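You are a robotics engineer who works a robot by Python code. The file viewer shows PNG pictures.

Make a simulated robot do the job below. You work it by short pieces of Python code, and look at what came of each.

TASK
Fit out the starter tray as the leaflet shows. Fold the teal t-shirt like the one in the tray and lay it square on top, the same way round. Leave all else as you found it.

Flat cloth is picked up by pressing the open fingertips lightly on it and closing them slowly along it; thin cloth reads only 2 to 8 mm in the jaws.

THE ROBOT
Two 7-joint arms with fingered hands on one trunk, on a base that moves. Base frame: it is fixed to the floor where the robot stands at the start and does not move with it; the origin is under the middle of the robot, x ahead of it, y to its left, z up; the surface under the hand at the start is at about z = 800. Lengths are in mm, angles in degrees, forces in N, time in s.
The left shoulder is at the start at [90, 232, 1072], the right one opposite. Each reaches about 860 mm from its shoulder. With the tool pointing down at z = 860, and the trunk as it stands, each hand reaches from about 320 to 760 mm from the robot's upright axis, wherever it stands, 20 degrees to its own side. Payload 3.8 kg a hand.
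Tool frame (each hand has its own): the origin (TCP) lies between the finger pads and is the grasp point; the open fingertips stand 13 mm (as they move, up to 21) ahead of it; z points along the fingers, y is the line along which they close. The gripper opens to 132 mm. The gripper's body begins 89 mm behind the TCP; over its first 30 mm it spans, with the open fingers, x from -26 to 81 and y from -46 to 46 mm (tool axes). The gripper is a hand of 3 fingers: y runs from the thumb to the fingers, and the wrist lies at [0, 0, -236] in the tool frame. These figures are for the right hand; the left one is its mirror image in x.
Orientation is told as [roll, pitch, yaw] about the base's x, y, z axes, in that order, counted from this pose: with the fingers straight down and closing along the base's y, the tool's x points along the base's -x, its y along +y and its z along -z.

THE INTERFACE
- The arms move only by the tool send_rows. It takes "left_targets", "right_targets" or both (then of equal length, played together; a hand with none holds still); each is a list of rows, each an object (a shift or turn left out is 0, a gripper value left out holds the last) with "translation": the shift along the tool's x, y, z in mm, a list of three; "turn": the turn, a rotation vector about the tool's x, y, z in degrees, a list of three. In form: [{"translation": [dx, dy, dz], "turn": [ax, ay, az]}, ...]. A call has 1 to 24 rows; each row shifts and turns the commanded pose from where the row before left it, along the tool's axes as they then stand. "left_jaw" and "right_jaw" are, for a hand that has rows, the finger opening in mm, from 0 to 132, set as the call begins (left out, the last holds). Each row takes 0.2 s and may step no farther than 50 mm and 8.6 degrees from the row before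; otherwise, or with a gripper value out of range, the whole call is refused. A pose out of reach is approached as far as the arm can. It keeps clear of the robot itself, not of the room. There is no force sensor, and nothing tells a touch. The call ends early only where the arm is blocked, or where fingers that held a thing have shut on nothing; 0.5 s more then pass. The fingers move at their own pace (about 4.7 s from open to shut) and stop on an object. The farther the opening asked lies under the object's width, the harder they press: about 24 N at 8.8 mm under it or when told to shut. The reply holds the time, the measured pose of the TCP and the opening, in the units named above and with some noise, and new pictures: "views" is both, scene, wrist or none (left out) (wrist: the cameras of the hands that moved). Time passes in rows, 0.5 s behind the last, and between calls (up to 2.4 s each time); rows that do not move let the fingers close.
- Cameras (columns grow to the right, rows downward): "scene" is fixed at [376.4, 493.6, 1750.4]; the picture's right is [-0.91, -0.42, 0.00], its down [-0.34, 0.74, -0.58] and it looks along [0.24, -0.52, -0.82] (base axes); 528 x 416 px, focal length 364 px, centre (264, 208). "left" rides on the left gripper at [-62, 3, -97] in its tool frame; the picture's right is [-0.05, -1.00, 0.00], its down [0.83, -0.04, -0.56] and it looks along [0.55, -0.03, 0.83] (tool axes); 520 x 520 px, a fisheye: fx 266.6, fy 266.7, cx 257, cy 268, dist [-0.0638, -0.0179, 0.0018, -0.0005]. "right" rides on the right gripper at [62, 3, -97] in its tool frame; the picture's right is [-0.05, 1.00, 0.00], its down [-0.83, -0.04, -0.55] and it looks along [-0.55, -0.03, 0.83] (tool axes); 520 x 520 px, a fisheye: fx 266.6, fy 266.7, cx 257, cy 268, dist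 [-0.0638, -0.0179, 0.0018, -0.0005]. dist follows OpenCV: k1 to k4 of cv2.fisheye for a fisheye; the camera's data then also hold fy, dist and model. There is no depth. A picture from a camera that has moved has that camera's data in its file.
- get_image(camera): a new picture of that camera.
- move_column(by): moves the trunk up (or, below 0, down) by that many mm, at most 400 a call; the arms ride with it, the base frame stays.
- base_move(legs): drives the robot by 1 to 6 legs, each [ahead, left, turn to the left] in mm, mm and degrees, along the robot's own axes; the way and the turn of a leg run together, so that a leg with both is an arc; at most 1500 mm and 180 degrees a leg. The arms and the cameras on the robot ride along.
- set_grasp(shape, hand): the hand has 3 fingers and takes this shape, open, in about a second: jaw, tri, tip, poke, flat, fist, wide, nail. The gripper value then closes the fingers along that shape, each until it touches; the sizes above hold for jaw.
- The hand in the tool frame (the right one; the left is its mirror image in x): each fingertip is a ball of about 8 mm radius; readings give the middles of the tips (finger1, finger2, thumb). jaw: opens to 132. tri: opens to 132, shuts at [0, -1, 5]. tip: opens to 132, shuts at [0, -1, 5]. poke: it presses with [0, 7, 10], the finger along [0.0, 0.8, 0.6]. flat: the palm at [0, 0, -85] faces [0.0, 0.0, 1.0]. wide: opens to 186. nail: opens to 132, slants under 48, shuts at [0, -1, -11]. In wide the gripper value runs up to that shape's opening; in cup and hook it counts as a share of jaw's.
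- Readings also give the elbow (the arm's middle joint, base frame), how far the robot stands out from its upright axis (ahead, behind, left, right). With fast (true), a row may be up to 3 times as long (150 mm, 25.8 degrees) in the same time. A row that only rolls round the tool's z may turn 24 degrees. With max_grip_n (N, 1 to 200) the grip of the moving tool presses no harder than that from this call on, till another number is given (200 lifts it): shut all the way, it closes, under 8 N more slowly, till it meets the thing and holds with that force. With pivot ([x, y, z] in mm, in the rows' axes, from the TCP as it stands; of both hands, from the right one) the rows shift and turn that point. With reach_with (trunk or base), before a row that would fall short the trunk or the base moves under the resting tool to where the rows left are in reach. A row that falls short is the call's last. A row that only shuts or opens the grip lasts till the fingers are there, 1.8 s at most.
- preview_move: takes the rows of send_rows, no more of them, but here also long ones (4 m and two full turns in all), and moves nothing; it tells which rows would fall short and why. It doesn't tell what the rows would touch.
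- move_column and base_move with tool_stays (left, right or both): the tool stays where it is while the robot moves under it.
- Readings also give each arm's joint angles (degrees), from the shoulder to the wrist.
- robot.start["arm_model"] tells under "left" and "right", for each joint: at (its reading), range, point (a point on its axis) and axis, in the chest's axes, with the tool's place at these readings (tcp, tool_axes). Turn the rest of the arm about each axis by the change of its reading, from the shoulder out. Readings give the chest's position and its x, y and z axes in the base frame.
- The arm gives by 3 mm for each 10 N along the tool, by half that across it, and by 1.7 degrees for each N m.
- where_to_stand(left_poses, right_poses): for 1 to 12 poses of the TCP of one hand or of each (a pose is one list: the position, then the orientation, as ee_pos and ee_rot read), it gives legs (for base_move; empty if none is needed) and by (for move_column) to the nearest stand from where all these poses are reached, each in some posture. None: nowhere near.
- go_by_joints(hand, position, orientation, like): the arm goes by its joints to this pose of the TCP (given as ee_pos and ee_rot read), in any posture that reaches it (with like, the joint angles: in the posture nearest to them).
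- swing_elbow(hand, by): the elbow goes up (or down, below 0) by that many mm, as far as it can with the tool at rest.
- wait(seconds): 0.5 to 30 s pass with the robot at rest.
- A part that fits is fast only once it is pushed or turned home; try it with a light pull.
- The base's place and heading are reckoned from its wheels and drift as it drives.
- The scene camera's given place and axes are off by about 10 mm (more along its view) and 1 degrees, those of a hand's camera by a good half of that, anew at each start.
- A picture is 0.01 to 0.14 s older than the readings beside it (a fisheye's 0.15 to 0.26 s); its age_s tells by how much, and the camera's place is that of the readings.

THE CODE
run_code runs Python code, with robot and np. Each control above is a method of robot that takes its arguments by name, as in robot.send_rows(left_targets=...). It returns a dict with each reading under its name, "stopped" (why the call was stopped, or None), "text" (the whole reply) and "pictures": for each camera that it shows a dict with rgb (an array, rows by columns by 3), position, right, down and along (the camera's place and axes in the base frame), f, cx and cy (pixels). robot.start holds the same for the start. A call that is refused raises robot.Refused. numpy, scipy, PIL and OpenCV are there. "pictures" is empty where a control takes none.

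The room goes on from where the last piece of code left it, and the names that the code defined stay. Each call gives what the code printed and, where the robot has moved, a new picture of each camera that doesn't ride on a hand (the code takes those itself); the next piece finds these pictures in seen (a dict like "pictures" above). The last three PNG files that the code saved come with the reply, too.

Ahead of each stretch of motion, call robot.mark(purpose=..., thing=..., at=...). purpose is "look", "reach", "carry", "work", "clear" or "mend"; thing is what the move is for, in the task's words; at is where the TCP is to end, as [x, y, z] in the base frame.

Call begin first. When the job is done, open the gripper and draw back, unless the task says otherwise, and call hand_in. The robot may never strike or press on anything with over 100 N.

Request:
begin()

```text
The code runs in /workdir/runs/start0.
time_s: 0.0
left_ee_pos: [506.2, 27.3, 1030.6]
left_ee_rot: [0.3, 0.2, 0.2]
left_opening: 132.0
left_shape: jaw
left_fingertips: [[-11.4, 73.8, 4.7], [11.8, 73.9, 5.2], [0.2, -75.5, 3.9]]
left_joint angles: [140.7, 46.4, -81.0, 82.9, -64.9, 98.3, -21.1]
left_elbow: [375.9, 289.1, 1212.9]
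right_ee_pos: [366.6, -479.3, 1003.3]
right_ee_rot: [0.2, 0.0, 0.2]
right_opening: 132.0
right_shape: jaw
right_fingertips: [[12.7, 73.4, 4.9], [-12.8, 73.6, 5.3], [-0.6, -75.5, 4.2]]
right_joint angles: [-50.8, 100.9, 98.9, 102.7, 108.9, -105.9, -70.3]
right_elbow: [91.1, -550.0, 1149.1]
trunk travel left (down, up): [-358.0, 124.0]
robot x, y, heading: [-1.7, -1.3, 0.0]
stands out: [590.0, 280.0, 350.0, 620.0]
chest position: [45.0, -0.1, 1056.8]
chest axes: [[0.8796, 0.0, -0.4756], [0.0, 1.0, 0.0], [0.4756, 0.0, 0.8796]]
at 0 s; pictures: scene
```

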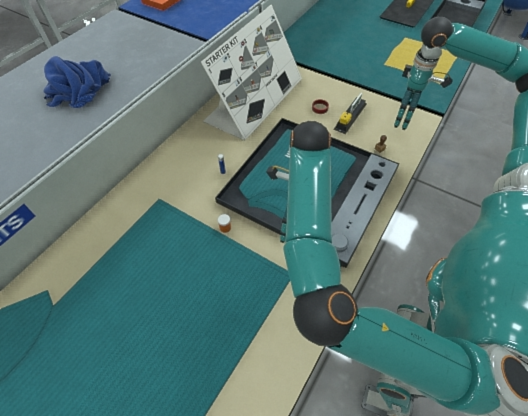

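```python
from PIL import Image
import json
print(robot.start.keys())
print(robot.start['text'])
print(robot.start['arm_model'])
def save(p,name,scale=2):
    im=Image.fromarray(np.asarray(p['rgb']).astype(np.uint8))
    im=im.resize((im.width*scale,im.height*scale),Image.LANCZOS)
    im.save(name)
P={}
for c in ['scene','left','right']:
    r=robot.get_image(camera=c)
    p=r['pictures'][c]
    P[c]=p
    print(c,{k:v for k,v in p.items() if k!='rgb'})
    save(p,c+'.png')
```

```text
dict_keys(['stopped', 'text', 'time_s', 'left_ee_pos', 'left_ee_rot', 'left_opening', 'left_shape', 'left_fingertips', 'left_joint angles', 'left_elbow', 'right_ee_pos', 'right_ee_rot', 'right_opening', 'right_shape', 'right_fingertips', 'right_joint angles', 'right_elbow', 'trunk travel left (down, up)', 'robot x, y, heading', 'stands out', 'chest position', 'chest axes', 'pictures', 'arm_model'])
time_s: 0.0
left_ee_pos: [506.2, 27.3, 1030.6]
left_ee_rot: [0.3, 0.2, 0.2]
left_opening: 132.0
left_shape: jaw
left_fingertips: [[-11.4, 73.8, 4.7], [11.8, 73.9, 5.2], [0.2, -75.5, 3.9]]
left_joint angles: [140.7, 46.4, -81.0, 82.9, -64.9, 98.3, -21.1]
left_elbow: [375.9, 289.1, 1212.9]
right_ee_pos: [366.6, -479.3, 1003.3]
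right_ee_rot: [0.2, 0.0, 0.2]
right_opening: 132.0
right_shape: jaw
right_fingertips: [[12.7, 73.4, 4.9], [-12.8, 73.6, 5.3], [-0.6, -75.5, 4.2]]
right_joint angles: [-50.8, 100.9, 98.9, 102.7, 108.9, -105.9, -70.3]
right_elbow: [91.1, -550.0, 1149.1]
trunk travel left (down, up): [-358.0, 124.0]
robot x, y, heading: [-1.7, -1.3, 0.0]
stands out: [590.0, 280.0, 350.0, 620.0]
chest position: [45.0, -0.1, 1056.8]
chest axes: [[0.8796, 0.0, -0.4756], [0.0, 1.0, 0.0], [0.4756, 0.0, 0.8796]]
{'left': {'at': [140.75, 46.35, -80.95, 82.86, -64.91, 98.34, -21.07], 'range': [[-66.0, 170.0], [-23.0, 147.0], [-147.0, 147.0], [2.0, 144.0], [-164.0, 164.0], [-115.0, 115.0], [-172.0, 172.0]], 'point': [[20.0, 173.9, 0.0], [32.9, 232.2, 34.6], [86.3, 257.9, 111.0], [216.5, 289.4, 295.1], [255.8, 212.9, 345.4], [306.4, 26.1, 404.7], [332.4, 26.4, 356.2]], 'axis': [[0.0, -0.9553, -0.2955], [-0.7743, -0.187, 0.6045], [-0.5525, -0.2658, -0.79], [0.8132, 0.036, -0.5809], [-0.2501, 0.9229, -0.2929], [0.8208, 0.3626, 0.4415], [-0.4719, -0.0052, 0.8816]], 'slides': [False, False, False, False, False, False, False], 'tcp': [418.0, 27.3, 196.3], 'tool_axes': [[-0.8816, -0.0033, -0.472], [-0.0053, 1.0, 0.003], [0.4719, 0.0052, -0.8816]]}, 'right': {'at': [-50.77, 100.89, 98.92, 102.72, 108.91, -105.91, -70.27], 'range': [[-66.0, 170.0], [-23.0, 147.0], [-147.0, 147.0], [2.0, 144.0], [-164.0, 164.0], [-115.0, 115.0], [-172.0, 172.0]], 'point': [[20.0, -173.9, 0.0], [4.2, -240.7, 7.2], [-4.0, -334.5, 29.2], [-3.6, -550.0, 102.4], [61.6, -546.2, 177.8], [196.2, -480.1, 313.7], [222.3, -480.0, 265.3]], 'axis': [[0.0, -0.9553, 0.2955], [-0.6325, 0.2289, 0.74], [-0.0849, -0.9701, 0.2275], [-0.7442, 0.2136, 0.6329], [0.665, 0.3264, 0.6718], [0.3009, -0.9403, 0.159], [0.4751, 0.0033, -0.8799]], 'slides':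 [False, False, False, False, False, False, False], 'tcp': [308.5, -479.4, 105.7], 'tool_axes': [[-0.8799, -0.0029, -0.4751], [-0.0041, 1.0, 0.0015], [0.4751, 0.0033, -0.8799]]}}
scene {'position': array([ 376.4,  493.6, 1750.4]), 'right': array([-0.9075, -0.42  ,  0.    ]), 'down': array([-0.3433,  0.7417, -0.5763]), 'along': array([ 0.2421, -0.523 , -0.8173]), 'f': 363.8, 'cx': 264.0, 'cy': 208.0, 'age_s': 0.127}
left {'position': array([ 569.1,   30.2, 1128.3]), 'right': array([ 0.0566, -0.9984, -0.0054]), 'down': array([-0.8276, -0.05  ,  0.559 ]), 'along': array([-0.5583, -0.0272, -0.8292]), 'f': 266.6, 'cx': 257.0, 'cy': 268.0, 'fy': 266.7, 'dist': array([-0.0638, -0.0179,  0.0018, -0.0005]), 'model': 'fisheye', 'age_s': 0.175}
right {'position': array([ 304. , -477. , 1100.5]), 'right': array([0.0477, 0.9989, 0.0032]), 'down': array([ 0.8315, -0.0415,  0.554 ]), 'along': array([ 0.5536, -0.0237, -0.8325]), 'f': 266.6, 'cx': 257.0, 'cy': 268.0, 'fy': 266.7, 'dist': array([-0.0638, -0.0179,  0.0018, -0.0005]), 'model': 'fisheye', 'age_s': 0.171}
at 0 s; pictures: scene.png, left.png, right.png
```

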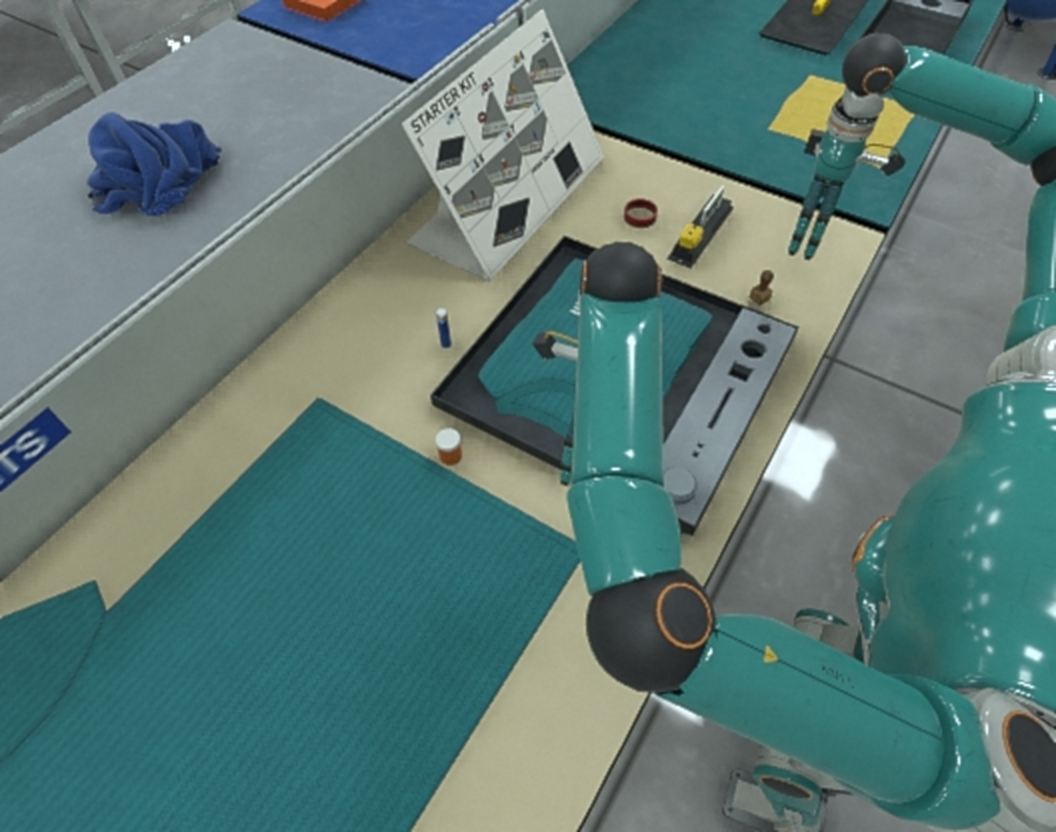

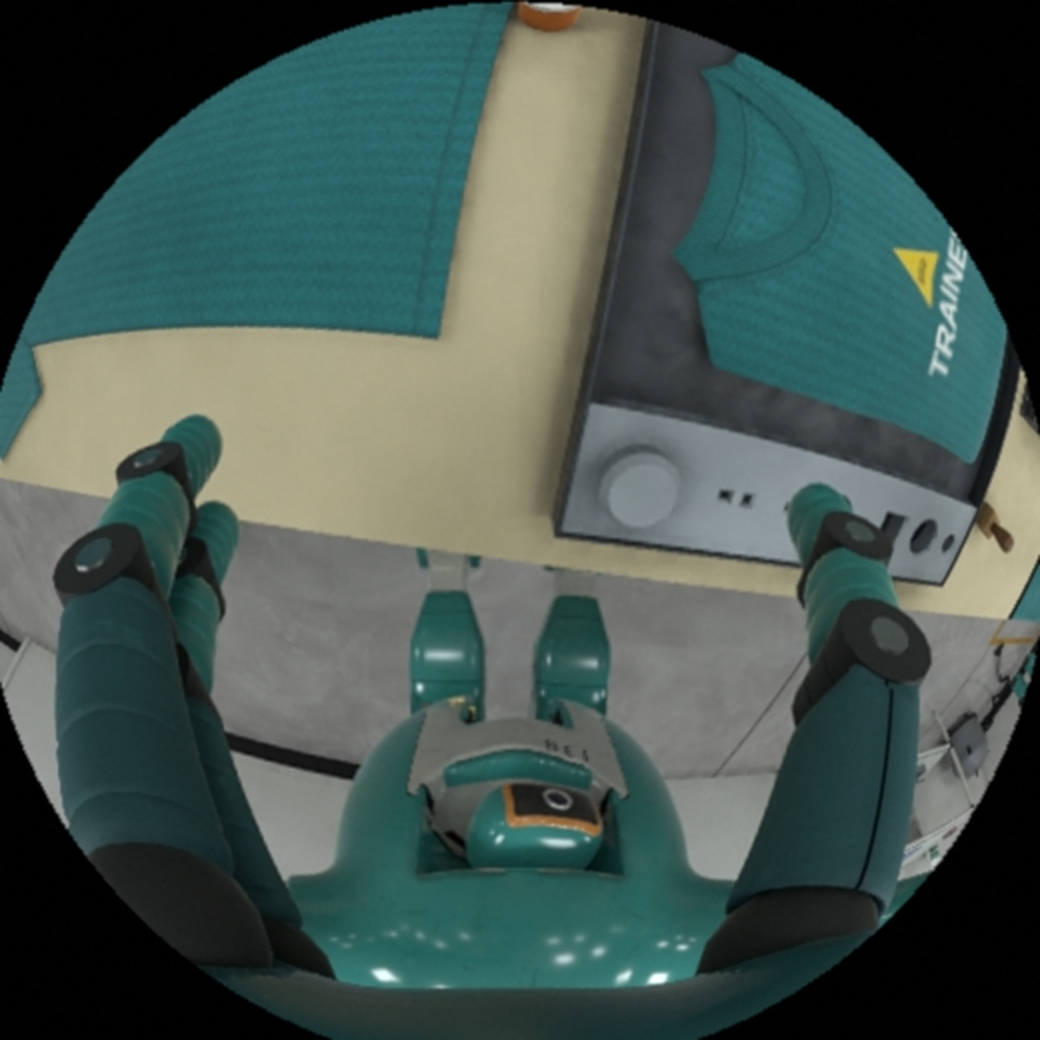

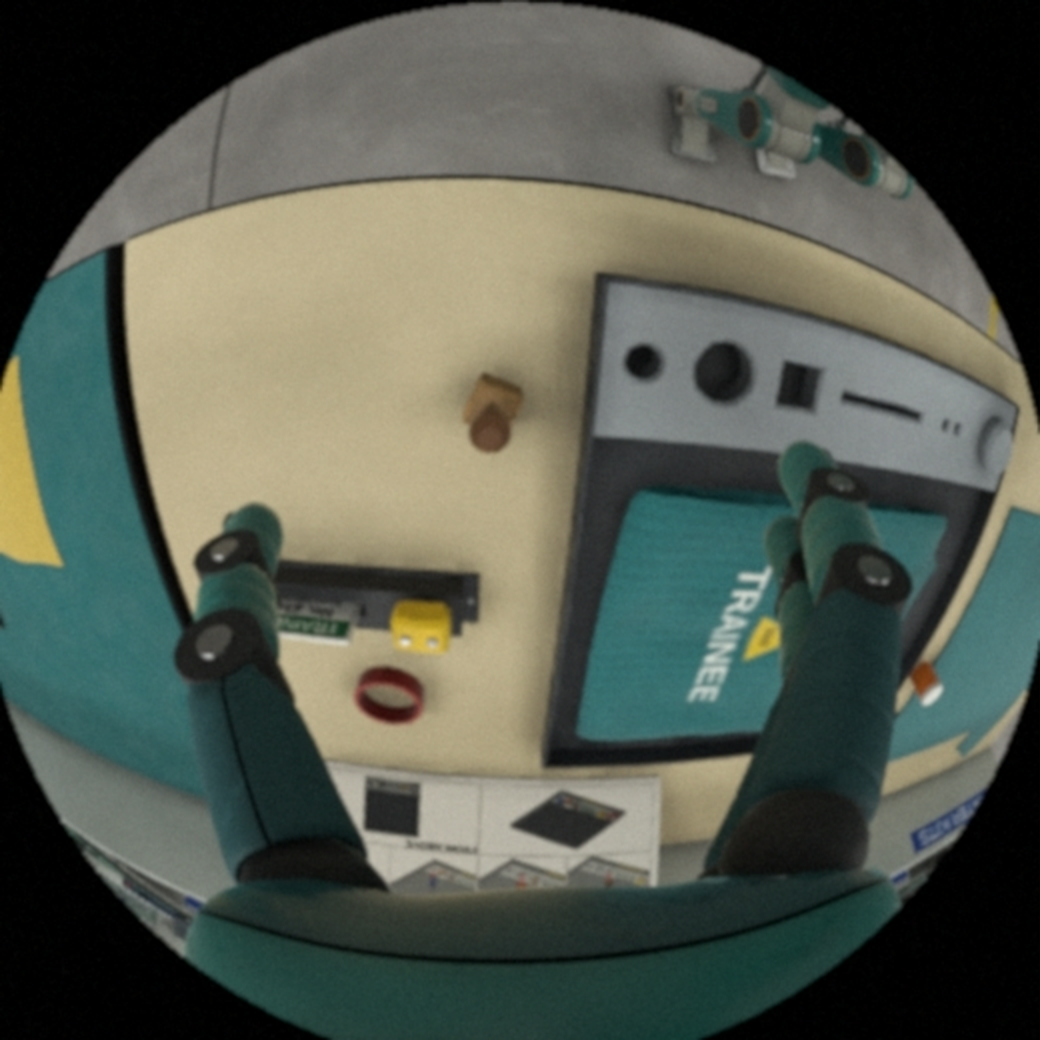

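```python
import cv2
from scipy.spatial.transform import Rotation as Rot
def camR(p): return np.array([p['right'],p['down'],p['along']],float)
def proj(p,X):
    X=np.asarray(X,float); sh=X.shape[:-1]
    Y=(X.reshape(-1,3)-p['position'])@camR(p).T
    if p.get('model')=='fisheye':
        r=np.hypot(Y[:,0],Y[:,1]); th=np.arctan2(r,Y[:,2]); k=p['dist']
        td=th*(1+k[0]*th**2+k[1]*th**4+k[2]*th**6+k[3]*th**8)
        s=td/np.maximum(r,1e-9)
        u=p['f']*Y[:,0]*s+p['cx']; v=p['fy']*Y[:,1]*s+p['cy']
        bad=th>1.35
        u[bad]=-1e4; v[bad]=-1e4
    else:
        u=p['f']*Y[:,0]/Y[:,2]+p['cx']; v=p['f']*Y[:,1]/Y[:,2]+p['cy']
        u[Y[:,2]<=0]=-1e4
    return np.stack([u,v],-1).reshape(sh+(2,))
def ray(p,u,v):
    if p.get('model')=='fisheye':
        x=(u-p['cx'])/p['f']; y=(v-p['cy'])/p['fy']; td=np.hypot(x,y); k=p['dist']; th=td
        for i in range(30):
            f=th*(1+k[0]*th**2+k[1]*th**4+k[2]*th**6+k[3]*th**8)-td
            df=1+3*k[0]*th**2+5*k[1]*th**4+7*k[2]*th**6+9*k[3]*th**8
            th-=f/df
        s=np.sin(th)/max(td,1e-9)
        d=np.array([x*s,y*s,np.cos(th)])
    else:
        d=np.array([(u-p['cx'])/p['f'],(v-p['cy'])/p['f'],1.]); d/=np.linalg.norm(d)
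    return d@camR(p)
def onz(p,u,v,z):
    d=ray(p,u,v); t=(z-p['position'][2])/d[2]; return p['position']+t*d
def tri(obs):
    A=np.zeros((3,3)); b=np.zeros(3)
    for p,u,v in obs:
        d=ray(p,u,v); M=np.eye(3)-np.outer(d,d); A+=M; b+=M@p['position']
    X=np.linalg.solve(A,b)
    return X,[np.round(proj(p,X)-[u,v],1) for p,u,v in obs]
def avg(cam,n=6):
    ps=[robot.get_image(camera=cam)['pictures'][cam] for i in range(n)]
    p=dict(ps[-1]); p['rgb']=np.mean([q['rgb'].astype(np.float32) for q in ps],0)
    p['position']=np.mean([q['position'] for q in ps],0)
    for k in ['right','down','along']:
        v=np.mean([q[k] for q in ps],0); p[k]=v/np.linalg.norm(v)
    return p
def crop(p,u0,v0,u1,v1,name,s=8,grid=None,gain=1.0):
    a=np.clip(np.asarray(p['rgb'],np.float32)[v0:v1,u0:u1]*gain,0,255)
    a=cv2.resize(a,None,fx=s,fy=s,interpolation=cv2.INTER_CUBIC)
    a=np.clip(a,0,255).astype(np.uint8).copy()
    if grid:
        for u in range((u0//grid+1)*grid,u1,grid):
            x=int((u-u0+.5)*s); cv2.line(a,(x,0),(x,12),(255,0,0),1); cv2.putText(a,str(u),(x+2,22),0,0.4,(255,0,0),1)
        for v in range((v0//grid+1)*grid,v1,grid):
            y=int((v-v0+.5)*s); cv2.line(a,(0,y),(12,y),(255,0,0),1); cv2.putText(a,str(v),(14,y+4),0,0.4,(255,0,0),1)
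    Image.fromarray(a).save(name); return a
def ortho(p,x0,x1,y0,y1,z,name=None,s=1.0,grid=50,gain=1.0):
    # up = +x, left = +y
    xs=x1-(np.arange(int((x1-x0)*s))+.5)/s; ys=y1-(np.arange(int((y1-y0)*s))+.5)/s
    X=np.stack(list(np.meshgrid(xs,ys,indexing='ij'))+[np.full((len(xs),len(ys)),float(z))],-1)
    uv=proj(p,X).astype(np.float32)
    a=cv2.remap(np.asarray(p['rgb'],np.float32),uv[...,0],uv[...,1],cv2.INTER_CUBIC)
    a=np.clip(a*gain,0,255).astype(np.uint8).copy()
    if grid:
        b=a.copy()
        for x in range(int(np.ceil(x0/grid))*grid,int(x1),grid):
            r=int((x1-x)*s); cv2.line(b,(0,r),(a.shape[1],r),(255,255,0),1); 
        for y in range(int(np.ceil(y0/grid))*grid,int(y1),grid):
            c=int((y1-y)*s); cv2.line(b,(c,0),(c,a.shape[0]),(255,255,0),1)
        a=cv2.addWeighted(a,0.75,b,0.25,0)
        for x in range(int(np.ceil(x0/grid))*grid,int(x1),grid):
            r=int((x1-x)*s); cv2.putText(a,str(x),(2,r-2),0,0.4,(255,0,0),1)
        for y in range(int(np.ceil(y0/grid))*grid,int(y1),grid):
            c=int((y1-y)*s); cv2.putText(a,str(y),(c+2,12),0,0.4,(255,0,0),1)
    if name: Image.fromarray(a).save(name)
    return a
S0=avg('scene',12); L0=avg('left',8); R0=avg('right',8)
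crop(S0,190,0,310,145,'a.png',s=8,grid=10)
ortho(S0,150,1050,-700,1000,800,'b.png',s=0.9)
ortho(R0,200,850,-700,100,800,'c.png',s=1.5)
```

```text
at 0 s; pictures: a.png, b.png, c.png
```

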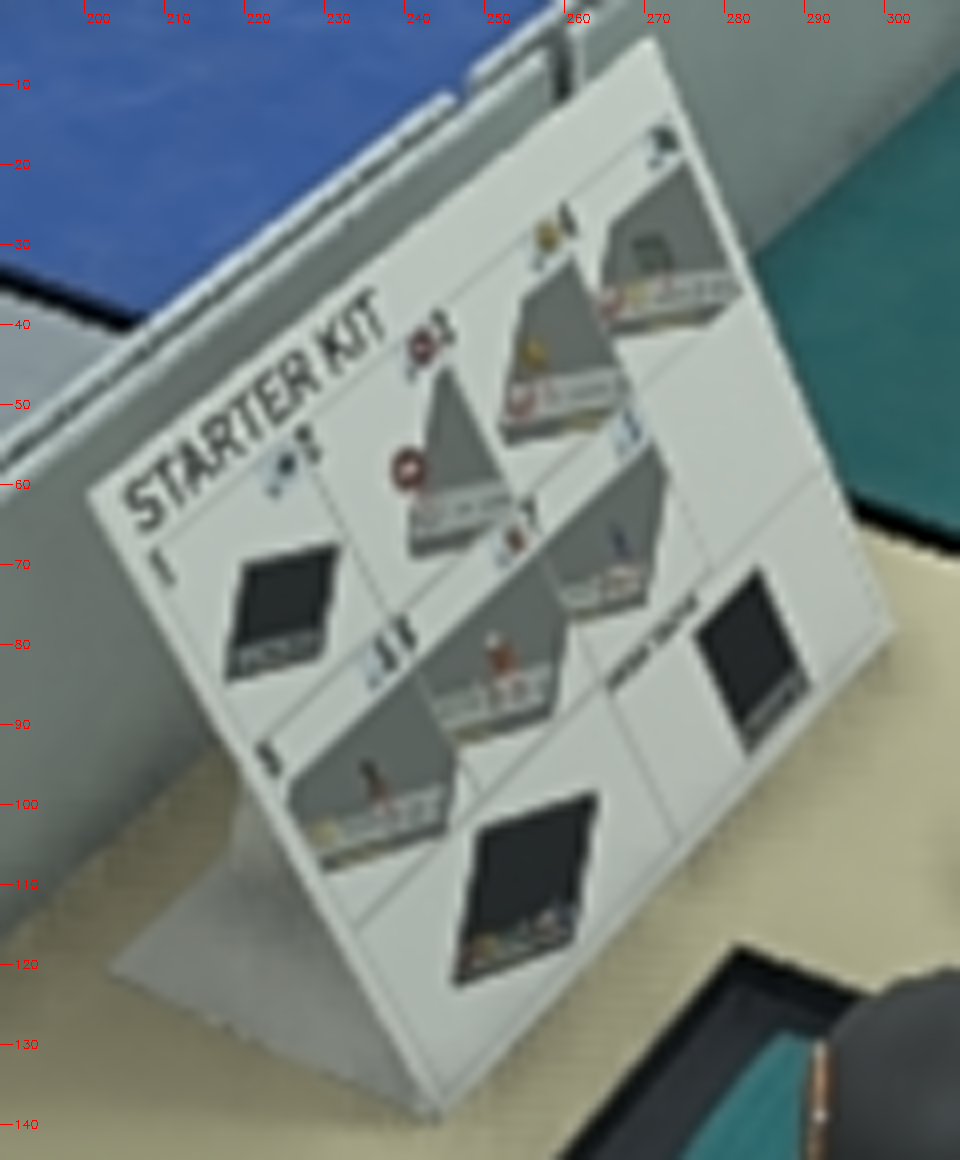

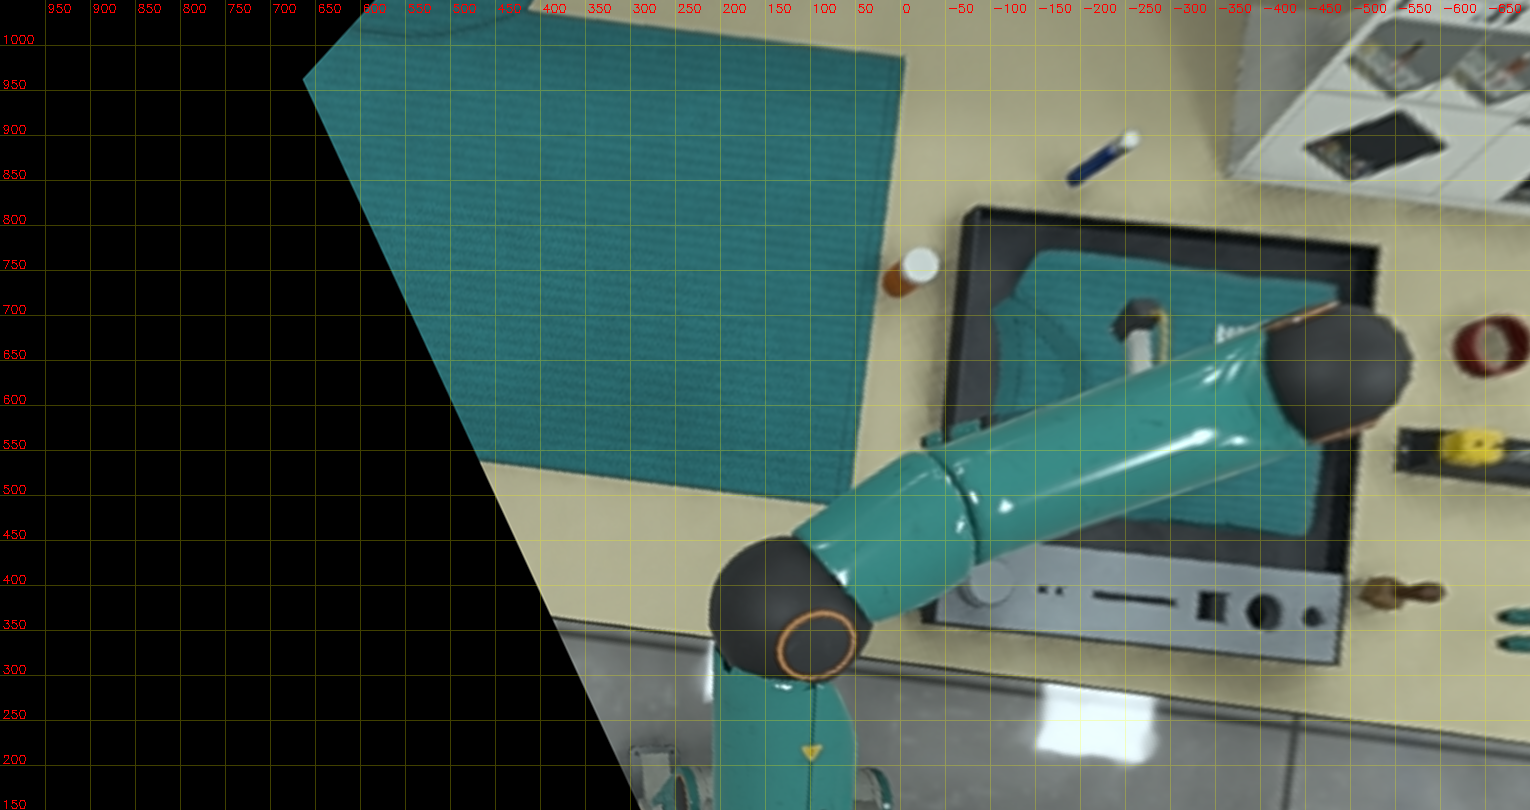

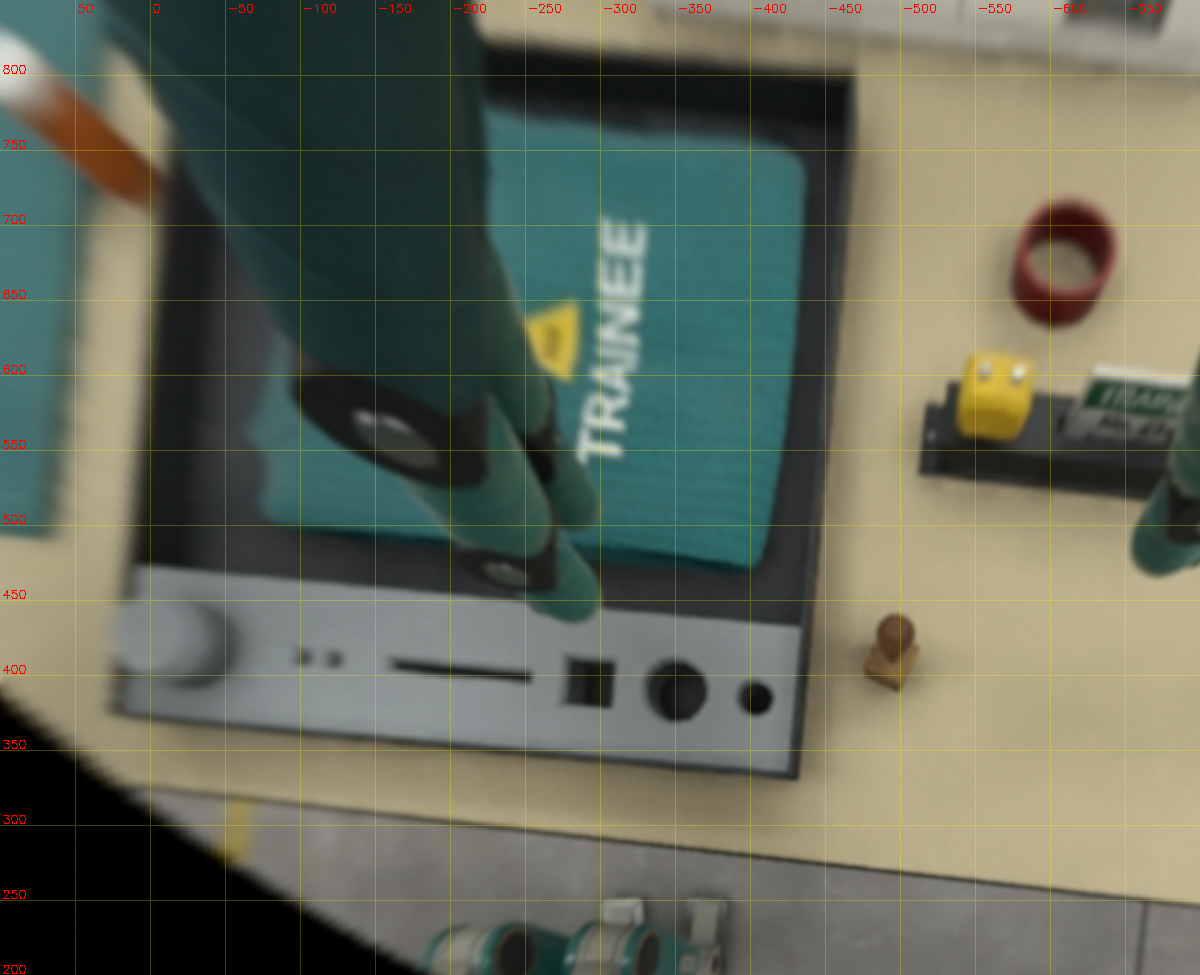

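```python
crop(R0,120,170,290,380,'a.png',s=6,grid=10,gain=1.3)
crop(S0,295,80,405,180,'b.png',s=10,grid=10,gain=1.2)
crop(R0,280,120,520,270,'c.png',s=6,grid=10,gain=1.3)
```

```text
at 0 s; pictures: a.png, b.png, c.png
```

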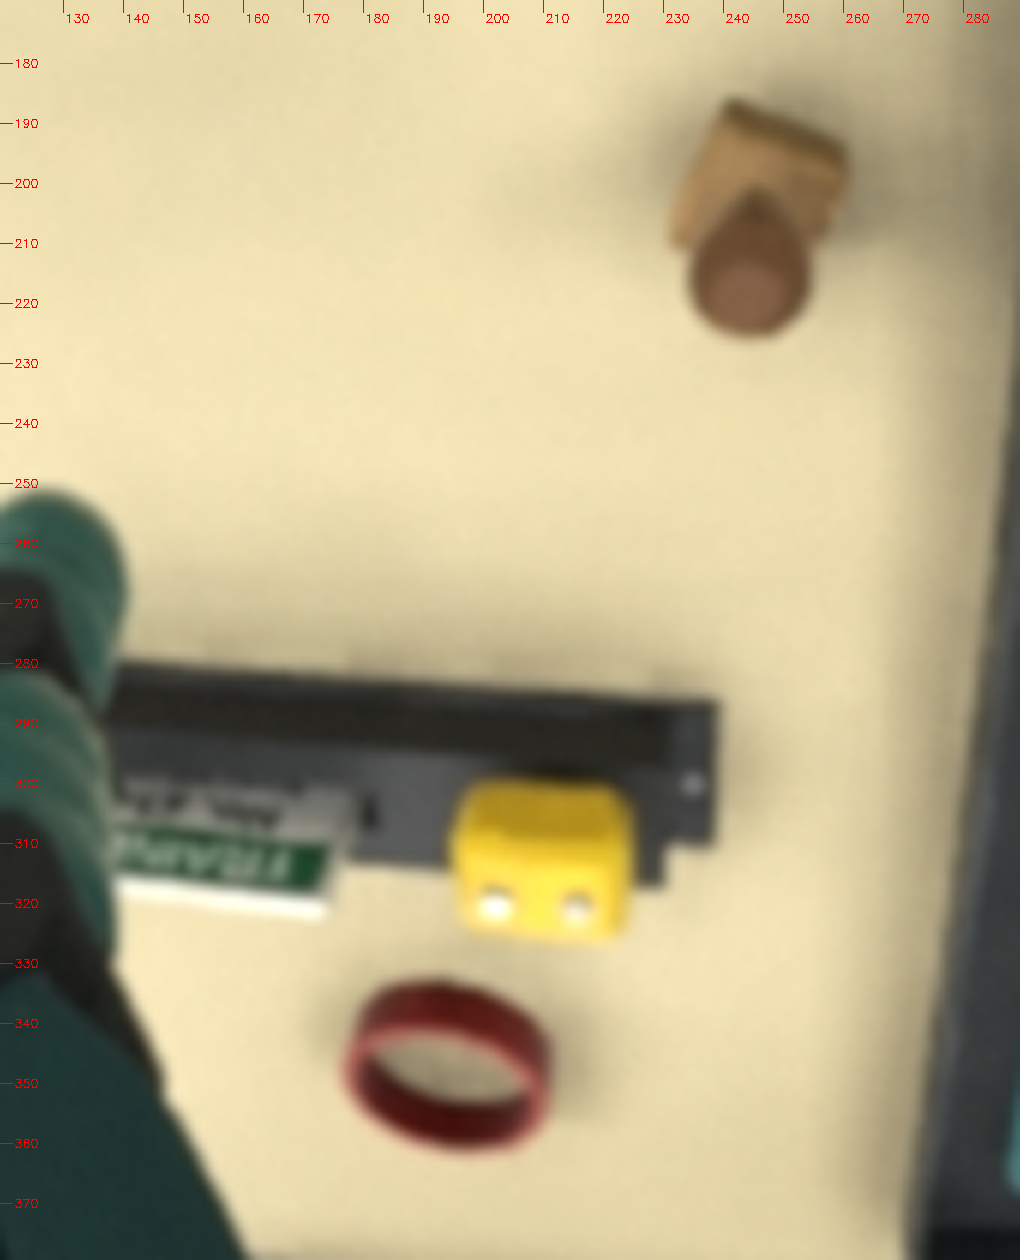

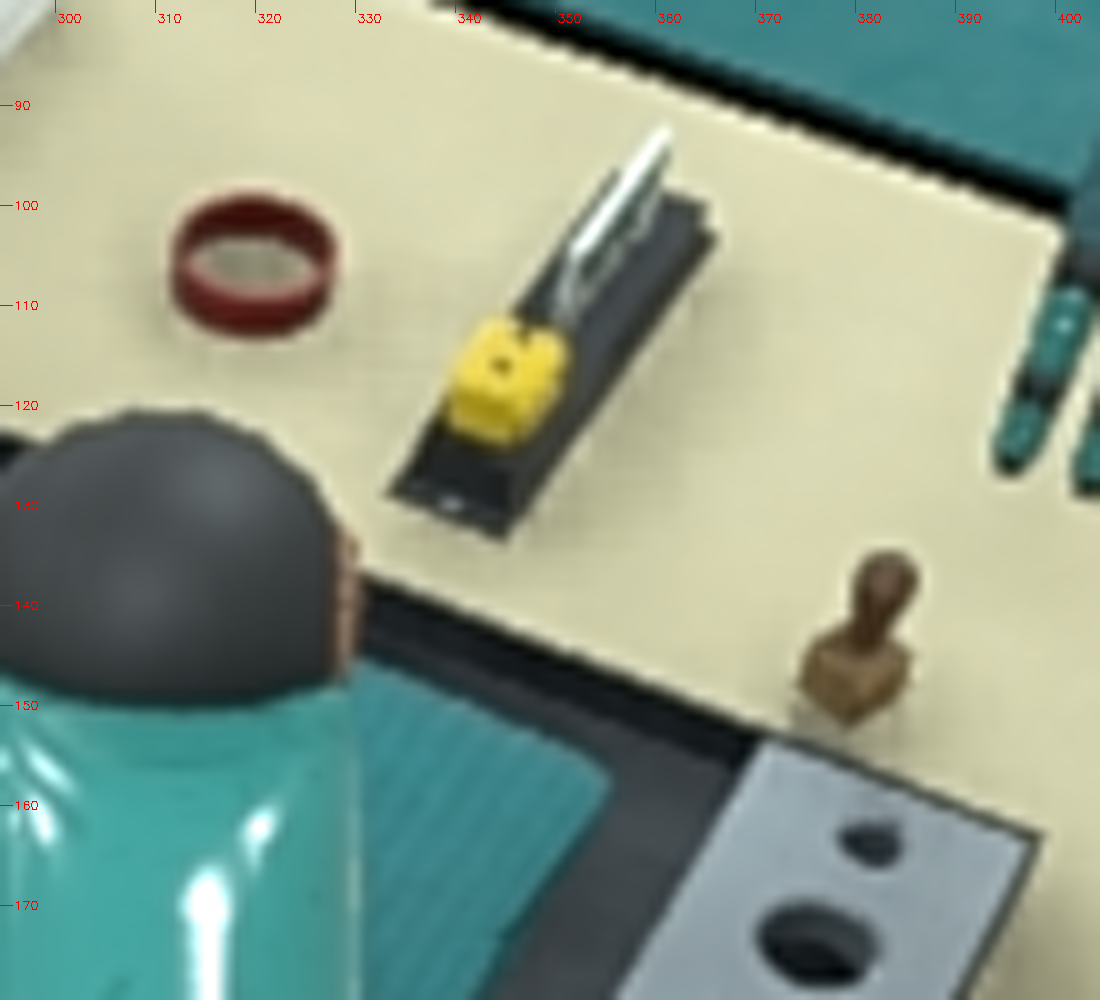

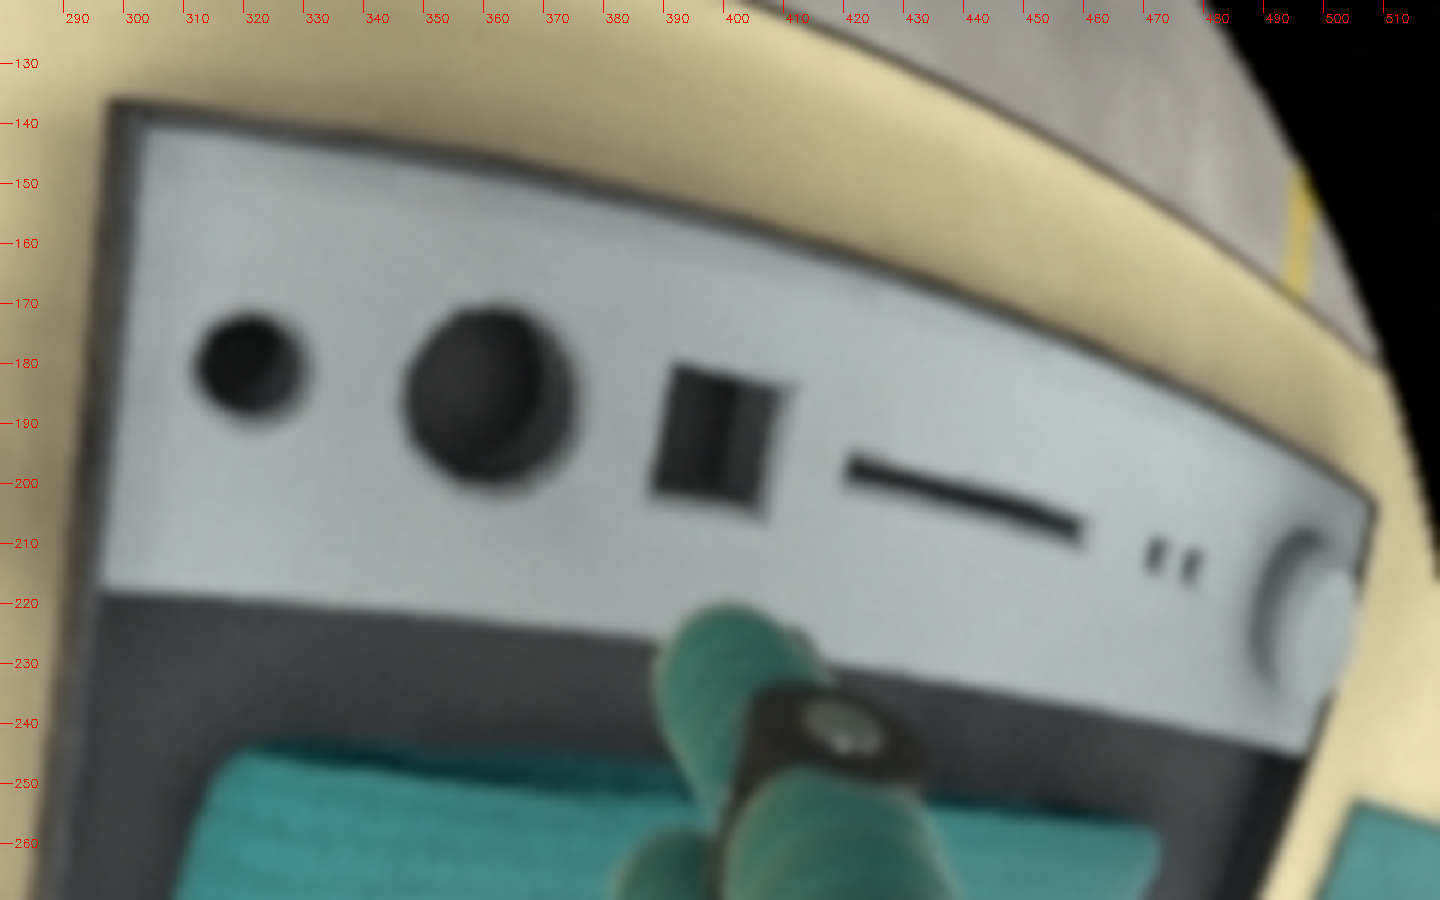

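```python
crop(L0,260,170,520,320,'a.png',s=6,grid=10,gain=1.2)
crop(S0,195,140,300,250,'b.png',s=10,grid=10,gain=1.2)
crop(R0,150,370,350,450,'c.png',s=8,grid=10,gain=1.3)
```

```text
at 0 s; pictures: a.png, b.png, c.png
```

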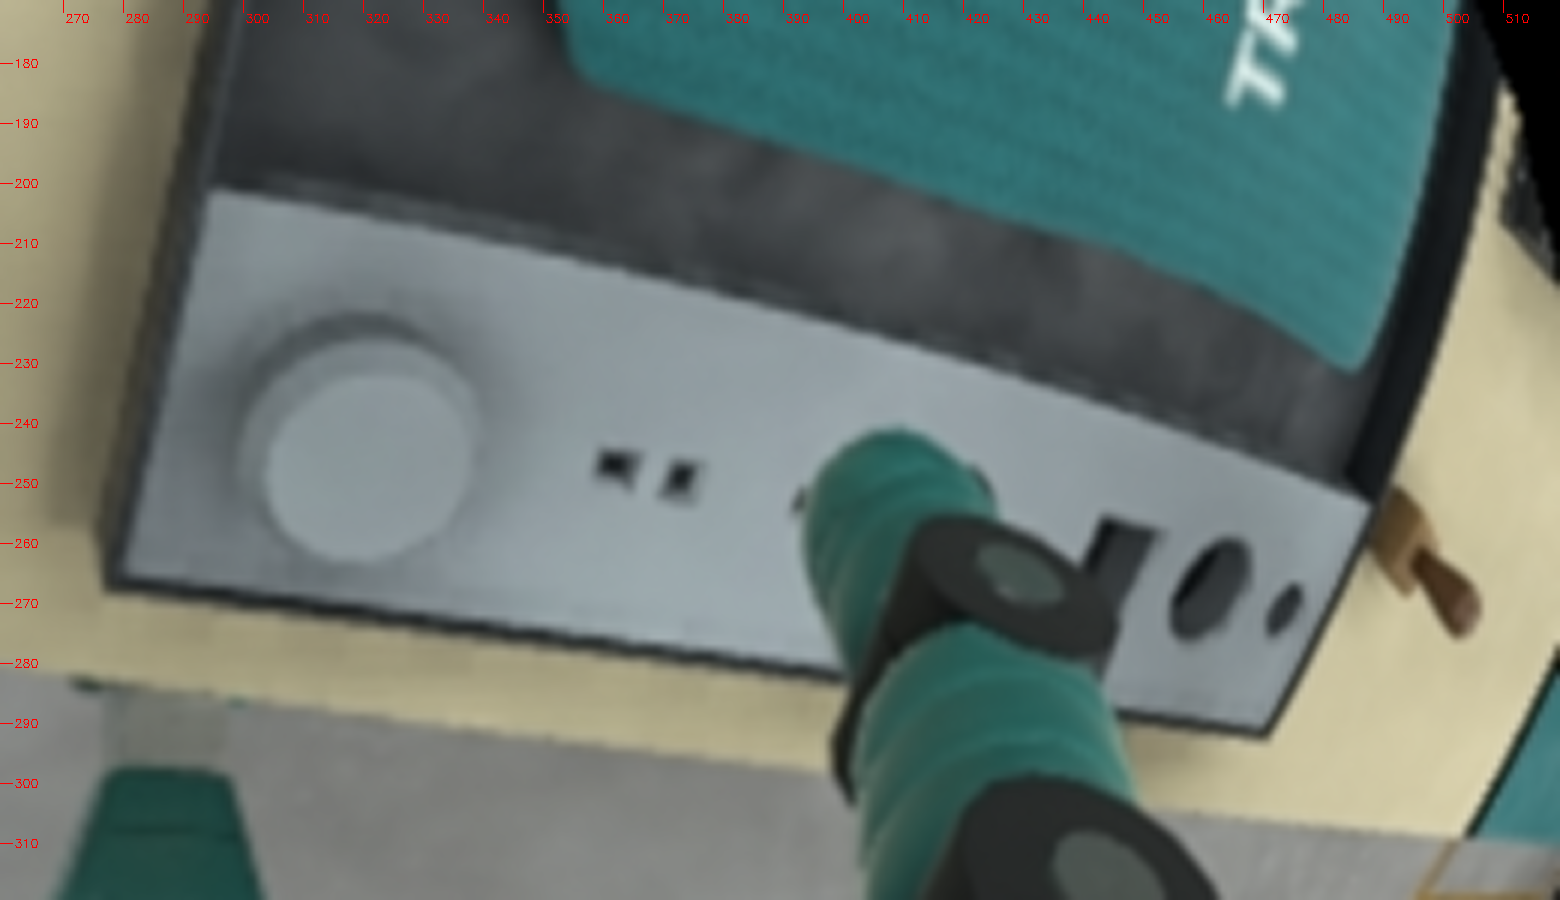

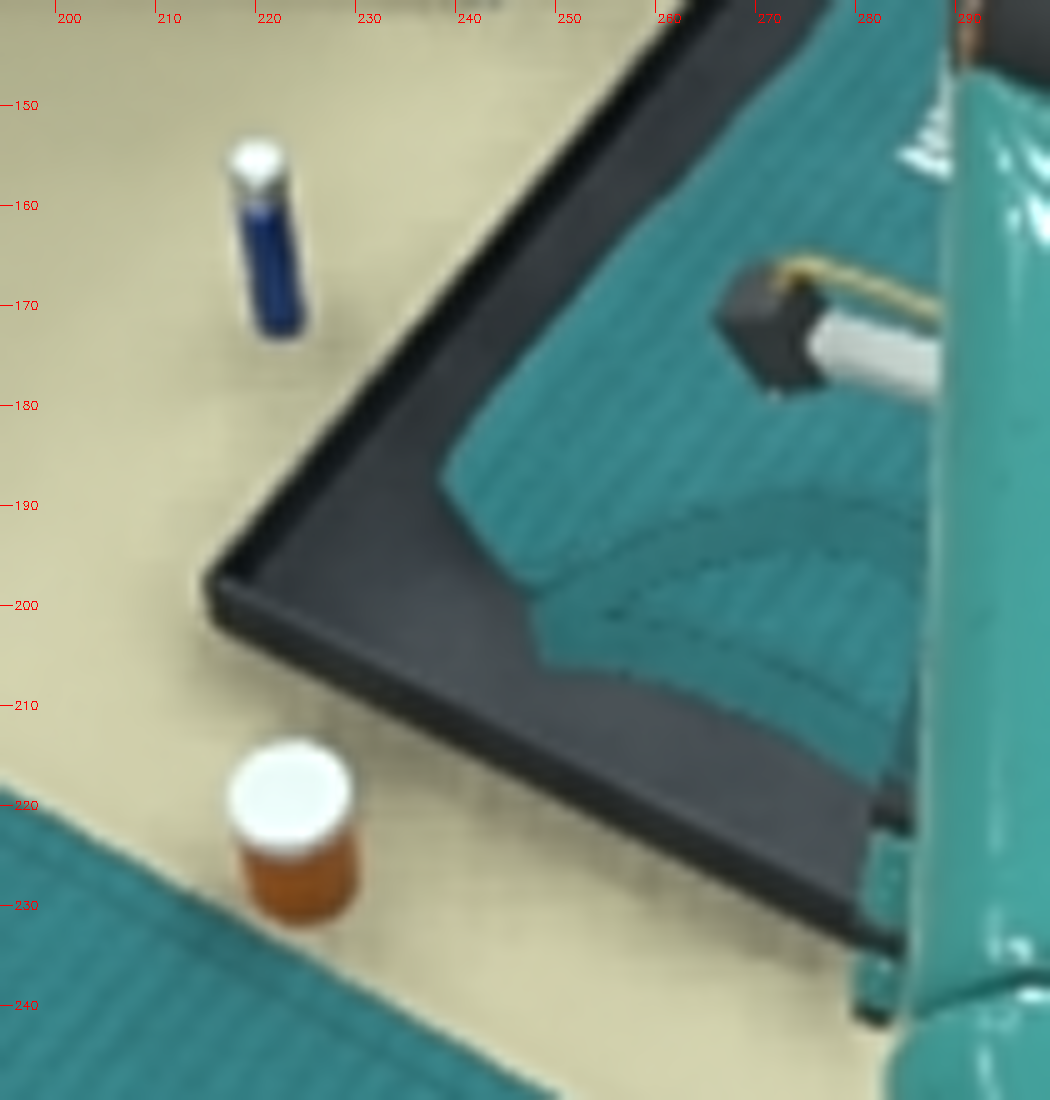

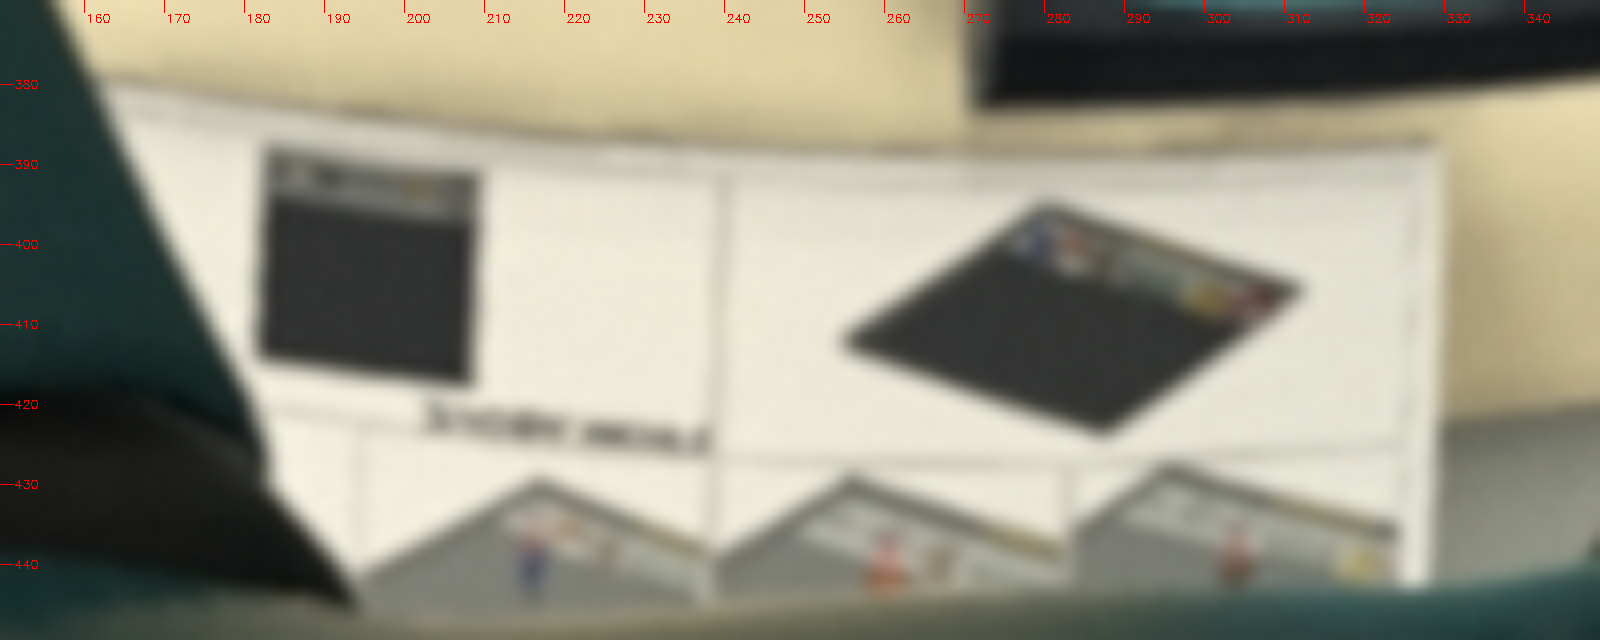

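```python
pts={'nr':dict(S=(398.7,162.9),R=(297,136),L=(471,292.5)),
'nl':dict(S=(346.5,267),R=(509,204),L=(277,268)),
'h_small':dict(S=(381.7,164),R=(321.5,181.3),L=(473.7,271)),
'h_big':dict(S=(376.4,174),R=(361.5,186),L=(461.3,267.7)),
'pin1':dict(R=(478,214),L=(362.5,247.3)),'pin2':dict(R=(472.3,212),L=(372.7,249.5)),
'stamp_top':dict(R=(244,218),S=(383,136.5),L=(504,272.5)),
'strip_fr':dict(R=(296,217.5),L=(487.7,253.5),S=(371,153.5)),
'strip_fl':dict(R=(497,245.5),L=(294.5,200.7)),
'hem_near':dict(R=(505.5,253),L=(219.5,169)),
}
C={'S':S0,'R':R0,'L':L0}
for k,d in pts.items():
    X,e=tri([(C[c],*d[c]) for c in 'RL'])
    print(k,X.round(1),e, (proj(S0,X)-d['S']).round(1) if 'S' in d else '')
crop(S0,310,140,410,280,'a.png',s=8,grid=10,gain=1.2)
# finger check
def Rm(rpy): return Rot.from_euler('xyz',rpy,degrees=True).as_matrix()@np.diag([-1.,1,-1])
st=robot.start
for h,p in (('left',L0),('right',R0)):
    R=Rm(st[h+'_ee_rot']); T=np.array(st[h+'_ee_pos'])
    tips=T+np.array(st[h+'_fingertips'])@R.T
    print(h,proj(p,tips).round(1), (R.T@(p['position']-T)).round(1), (camR(p)@R).round(3))
```

```text
nr [ 328.7 -436.9  825.2] [array([-0.5,  0.9]), array([-0.3,  0.4])] [-6.4  3.6]
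nl [368.1  -8.6 822.2] [array([ 0.8, -0.7]), array([ 1. , -2.1])] [-4.5  0. ]
h_small [ 380.5 -409.9  822.3] [array([-0.7,  1.3]), array([-0.5,  0.5])] [-6.7  3.6]
h_big [ 384.6 -360.9  821.1] [array([-0.6,  1.2]), array([-0.5,  0.6])] [-6.6  3.6]
pin1 [ 405.1 -126.8  819.2] [array([-0.1,  0.1]), array([-0.1,  0.1])] 
pin2 [ 403.2 -144.8  818.8] [array([ 0.1, -0.1]), array([ 0.1, -0.2])] 
stamp_top [ 407.  -494.8  860.1] [array([-1. ,  2.2]), array([-0.7,  0.5])] [-6.4  4.5]
strip_fr [ 424.5 -438.3  822.4] [array([-0.8,  1.8]), array([-0.7,  0.6])] [-6.4  4.5]
strip_fl [462.9 -20.5 817.9] [array([-0.,  0.]), array([-0., -0.])] 
hem_near [493.6  75.4 796.5] [array([-0.1,  0. ]), array([-0.1,  0.1])] 
left [[106.9 231.6]
 [116.4 270.3]
 [401.4 265.9]] [-62.6   3.2 -97.9] [[-0.053 -0.999 -0.   ]
 [ 0.83  -0.044 -0.556]
 [ 0.555 -0.03   0.831]]
right [[407.7 230.6]
 [397.5 273.4]
 [112.8 267.4]] [ 62.6   2.9 -97.2] [[-0.051  0.999  0.   ]
 [-0.831 -0.042 -0.554]
 [-0.553 -0.029  0.832]]
at 0 s; pictures: a.png
```

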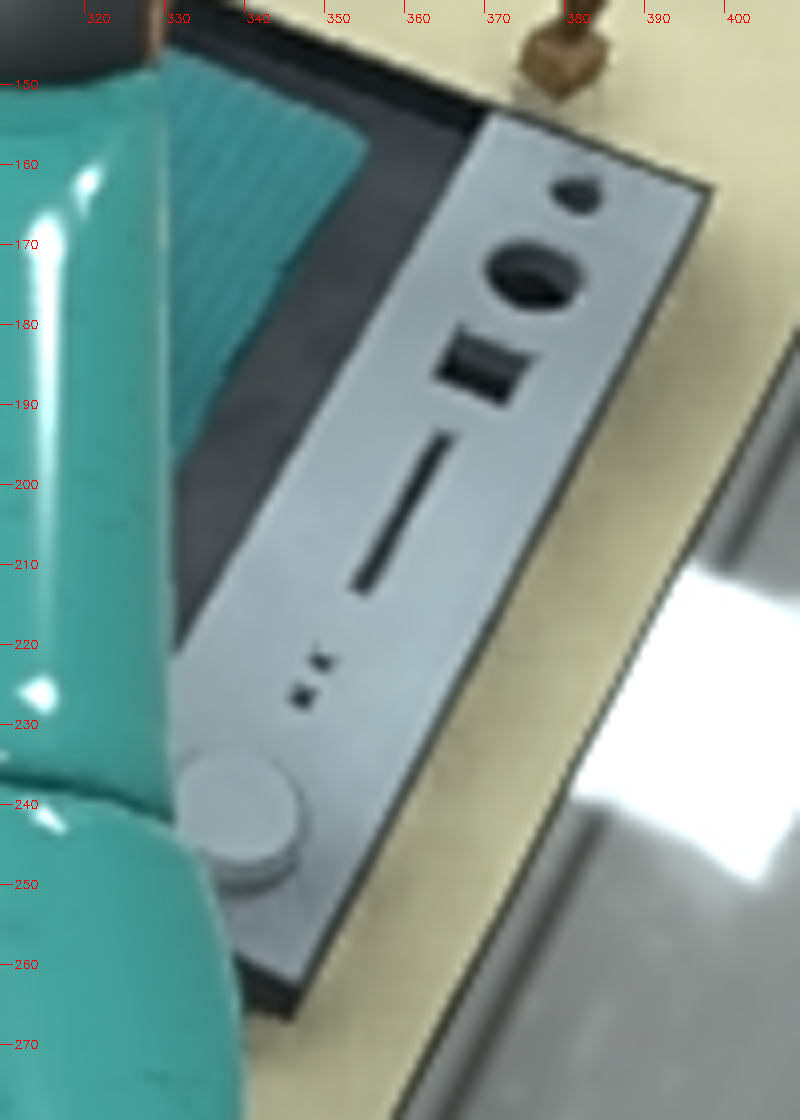

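```python
print(tri([(S0,244.5-6,139+4),(R0,329,387.5)]))
for n,uv in dict(bl=(244.5,139),br=(301,78)).items(): print(n,onz(S0,uv[0]-6,uv[1]+4,797).round())
print('ring',onz(R0,194,351,815).round(), 'plug',onz(R0,209,320,860).round())
print(tri([(S0,319.7-6.4,104.5+4.5),(R0,194,351)]))
print(tri([(S0,344.6-6.4,116+4.5),(R0,215.7,321)]))
print(tri([(S0,352-6.4,104.5+4.5),(R0,173.5,321)]))
print('bottle',onz(S0,224.5-6,227+3,797).round(),'stick',onz(S0,222.5-6,171+4,797).round())
Rp=[[655,-598,810,0,0,-5],[555,-560,850,0,0,85],[550,-660,870,0,0,85],[400,-492,850,0,0,-5],[411,-62,840,0,0,-5],[404,-136,850,0,0,85],[399,-220,870,0,0,85],[390,-302,860,0,0,-5]]
Lp=[[735,30,850,0,0,0],[850,-160,870,0,0,0],[385,-361,850,0,0,0],[380,-410,870,0,0,0]]
r=robot.where_to_stand(right_poses=Rp); print(r['text'])
r=robot.where_to_stand(left_poses=Lp); print(r['text'])
r=robot.where_to_stand(left_poses=Lp,right_poses=Rp); print(r['text'])
r=robot.where_to_stand(right_poses=Rp+Lp); print(r['text'])
for q in Rp: print(q, robot.where_to_stand(right_poses=[q])['text'])
for q in Lp: print(q, robot.where_to_stand(left_poses=[q])['text'])
```

```text
(array([ 860.68726787, -334.88146313,  796.71359258]), [array([0.5, 1.8]), array([-1.3,  2.4])])
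bl [ 866. -342.  797.]
br [ 814. -765.  797.]
ring [ 663. -604.  815.] plug [ 541. -549.  860.]
(array([ 675.08178989, -610.27237108,  811.45804   ]), [array([0.1, 1.4]), array([-1.5,  2.4])])
(array([ 558.88963678, -546.3906562 ,  849.10963427]), [array([0.3, 1.1]), array([-1.4,  2.6])])
(array([ 551.16265165, -604.61546107,  858.55739498]), [array([0.2, 1.5]), array([-2. ,  3.4])])
bottle [751.  17. 797.] stick [ 865. -174.  797.]
legs: [[75.0, -225.0, 0.0]]
by: 0.0
legs: [[150.0, -225.0, 0.0], [0.0, 0.0, -30.0]]
by: 0.0
legs: None
by: None
legs: None
by: None
[655, -598, 810, 0, 0, -5] legs: [[150.0, -150.0, 0.0]]
by: 0.0
[555, -560, 850, 0, 0, 85] legs: [[75.0, -75.0, 0.0]]
by: 0.0
[550, -660, 870, 0, 0, 85] legs: [[150.0, -75.0, 0.0]]
by: 0.0
[400, -492, 850, 0, 0, -5] legs: []
by: 0.0
[411, -62, 840, 0, 0, -5] legs: []
by: 0.0
[404, -136, 850, 0, 0, 85] legs: []
by: 0.0
[399, -220, 870, 0, 0, 85] legs: []
by: 0.0
[390, -302, 860, 0, 0, -5] legs: []
by: 0.0
[735, 30, 850, 0, 0, 0] legs: [[150.0, -150.0, 0.0]]
by: 0.0
[850, -160, 870, 0, 0, 0] legs: [[150.0, 0.0, 0.0], [0.0, 0.0, -60.0]]
by: 0.0
[385, -361, 850, 0, 0, 0] legs: [[75.0, -150.0, 0.0]]
by: 0.0
[380, -410, 870, 0, 0, 0] legs: [[75.0, -225.0, 0.0]]
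by: 0.0
at 0 s; pictures: scene
```

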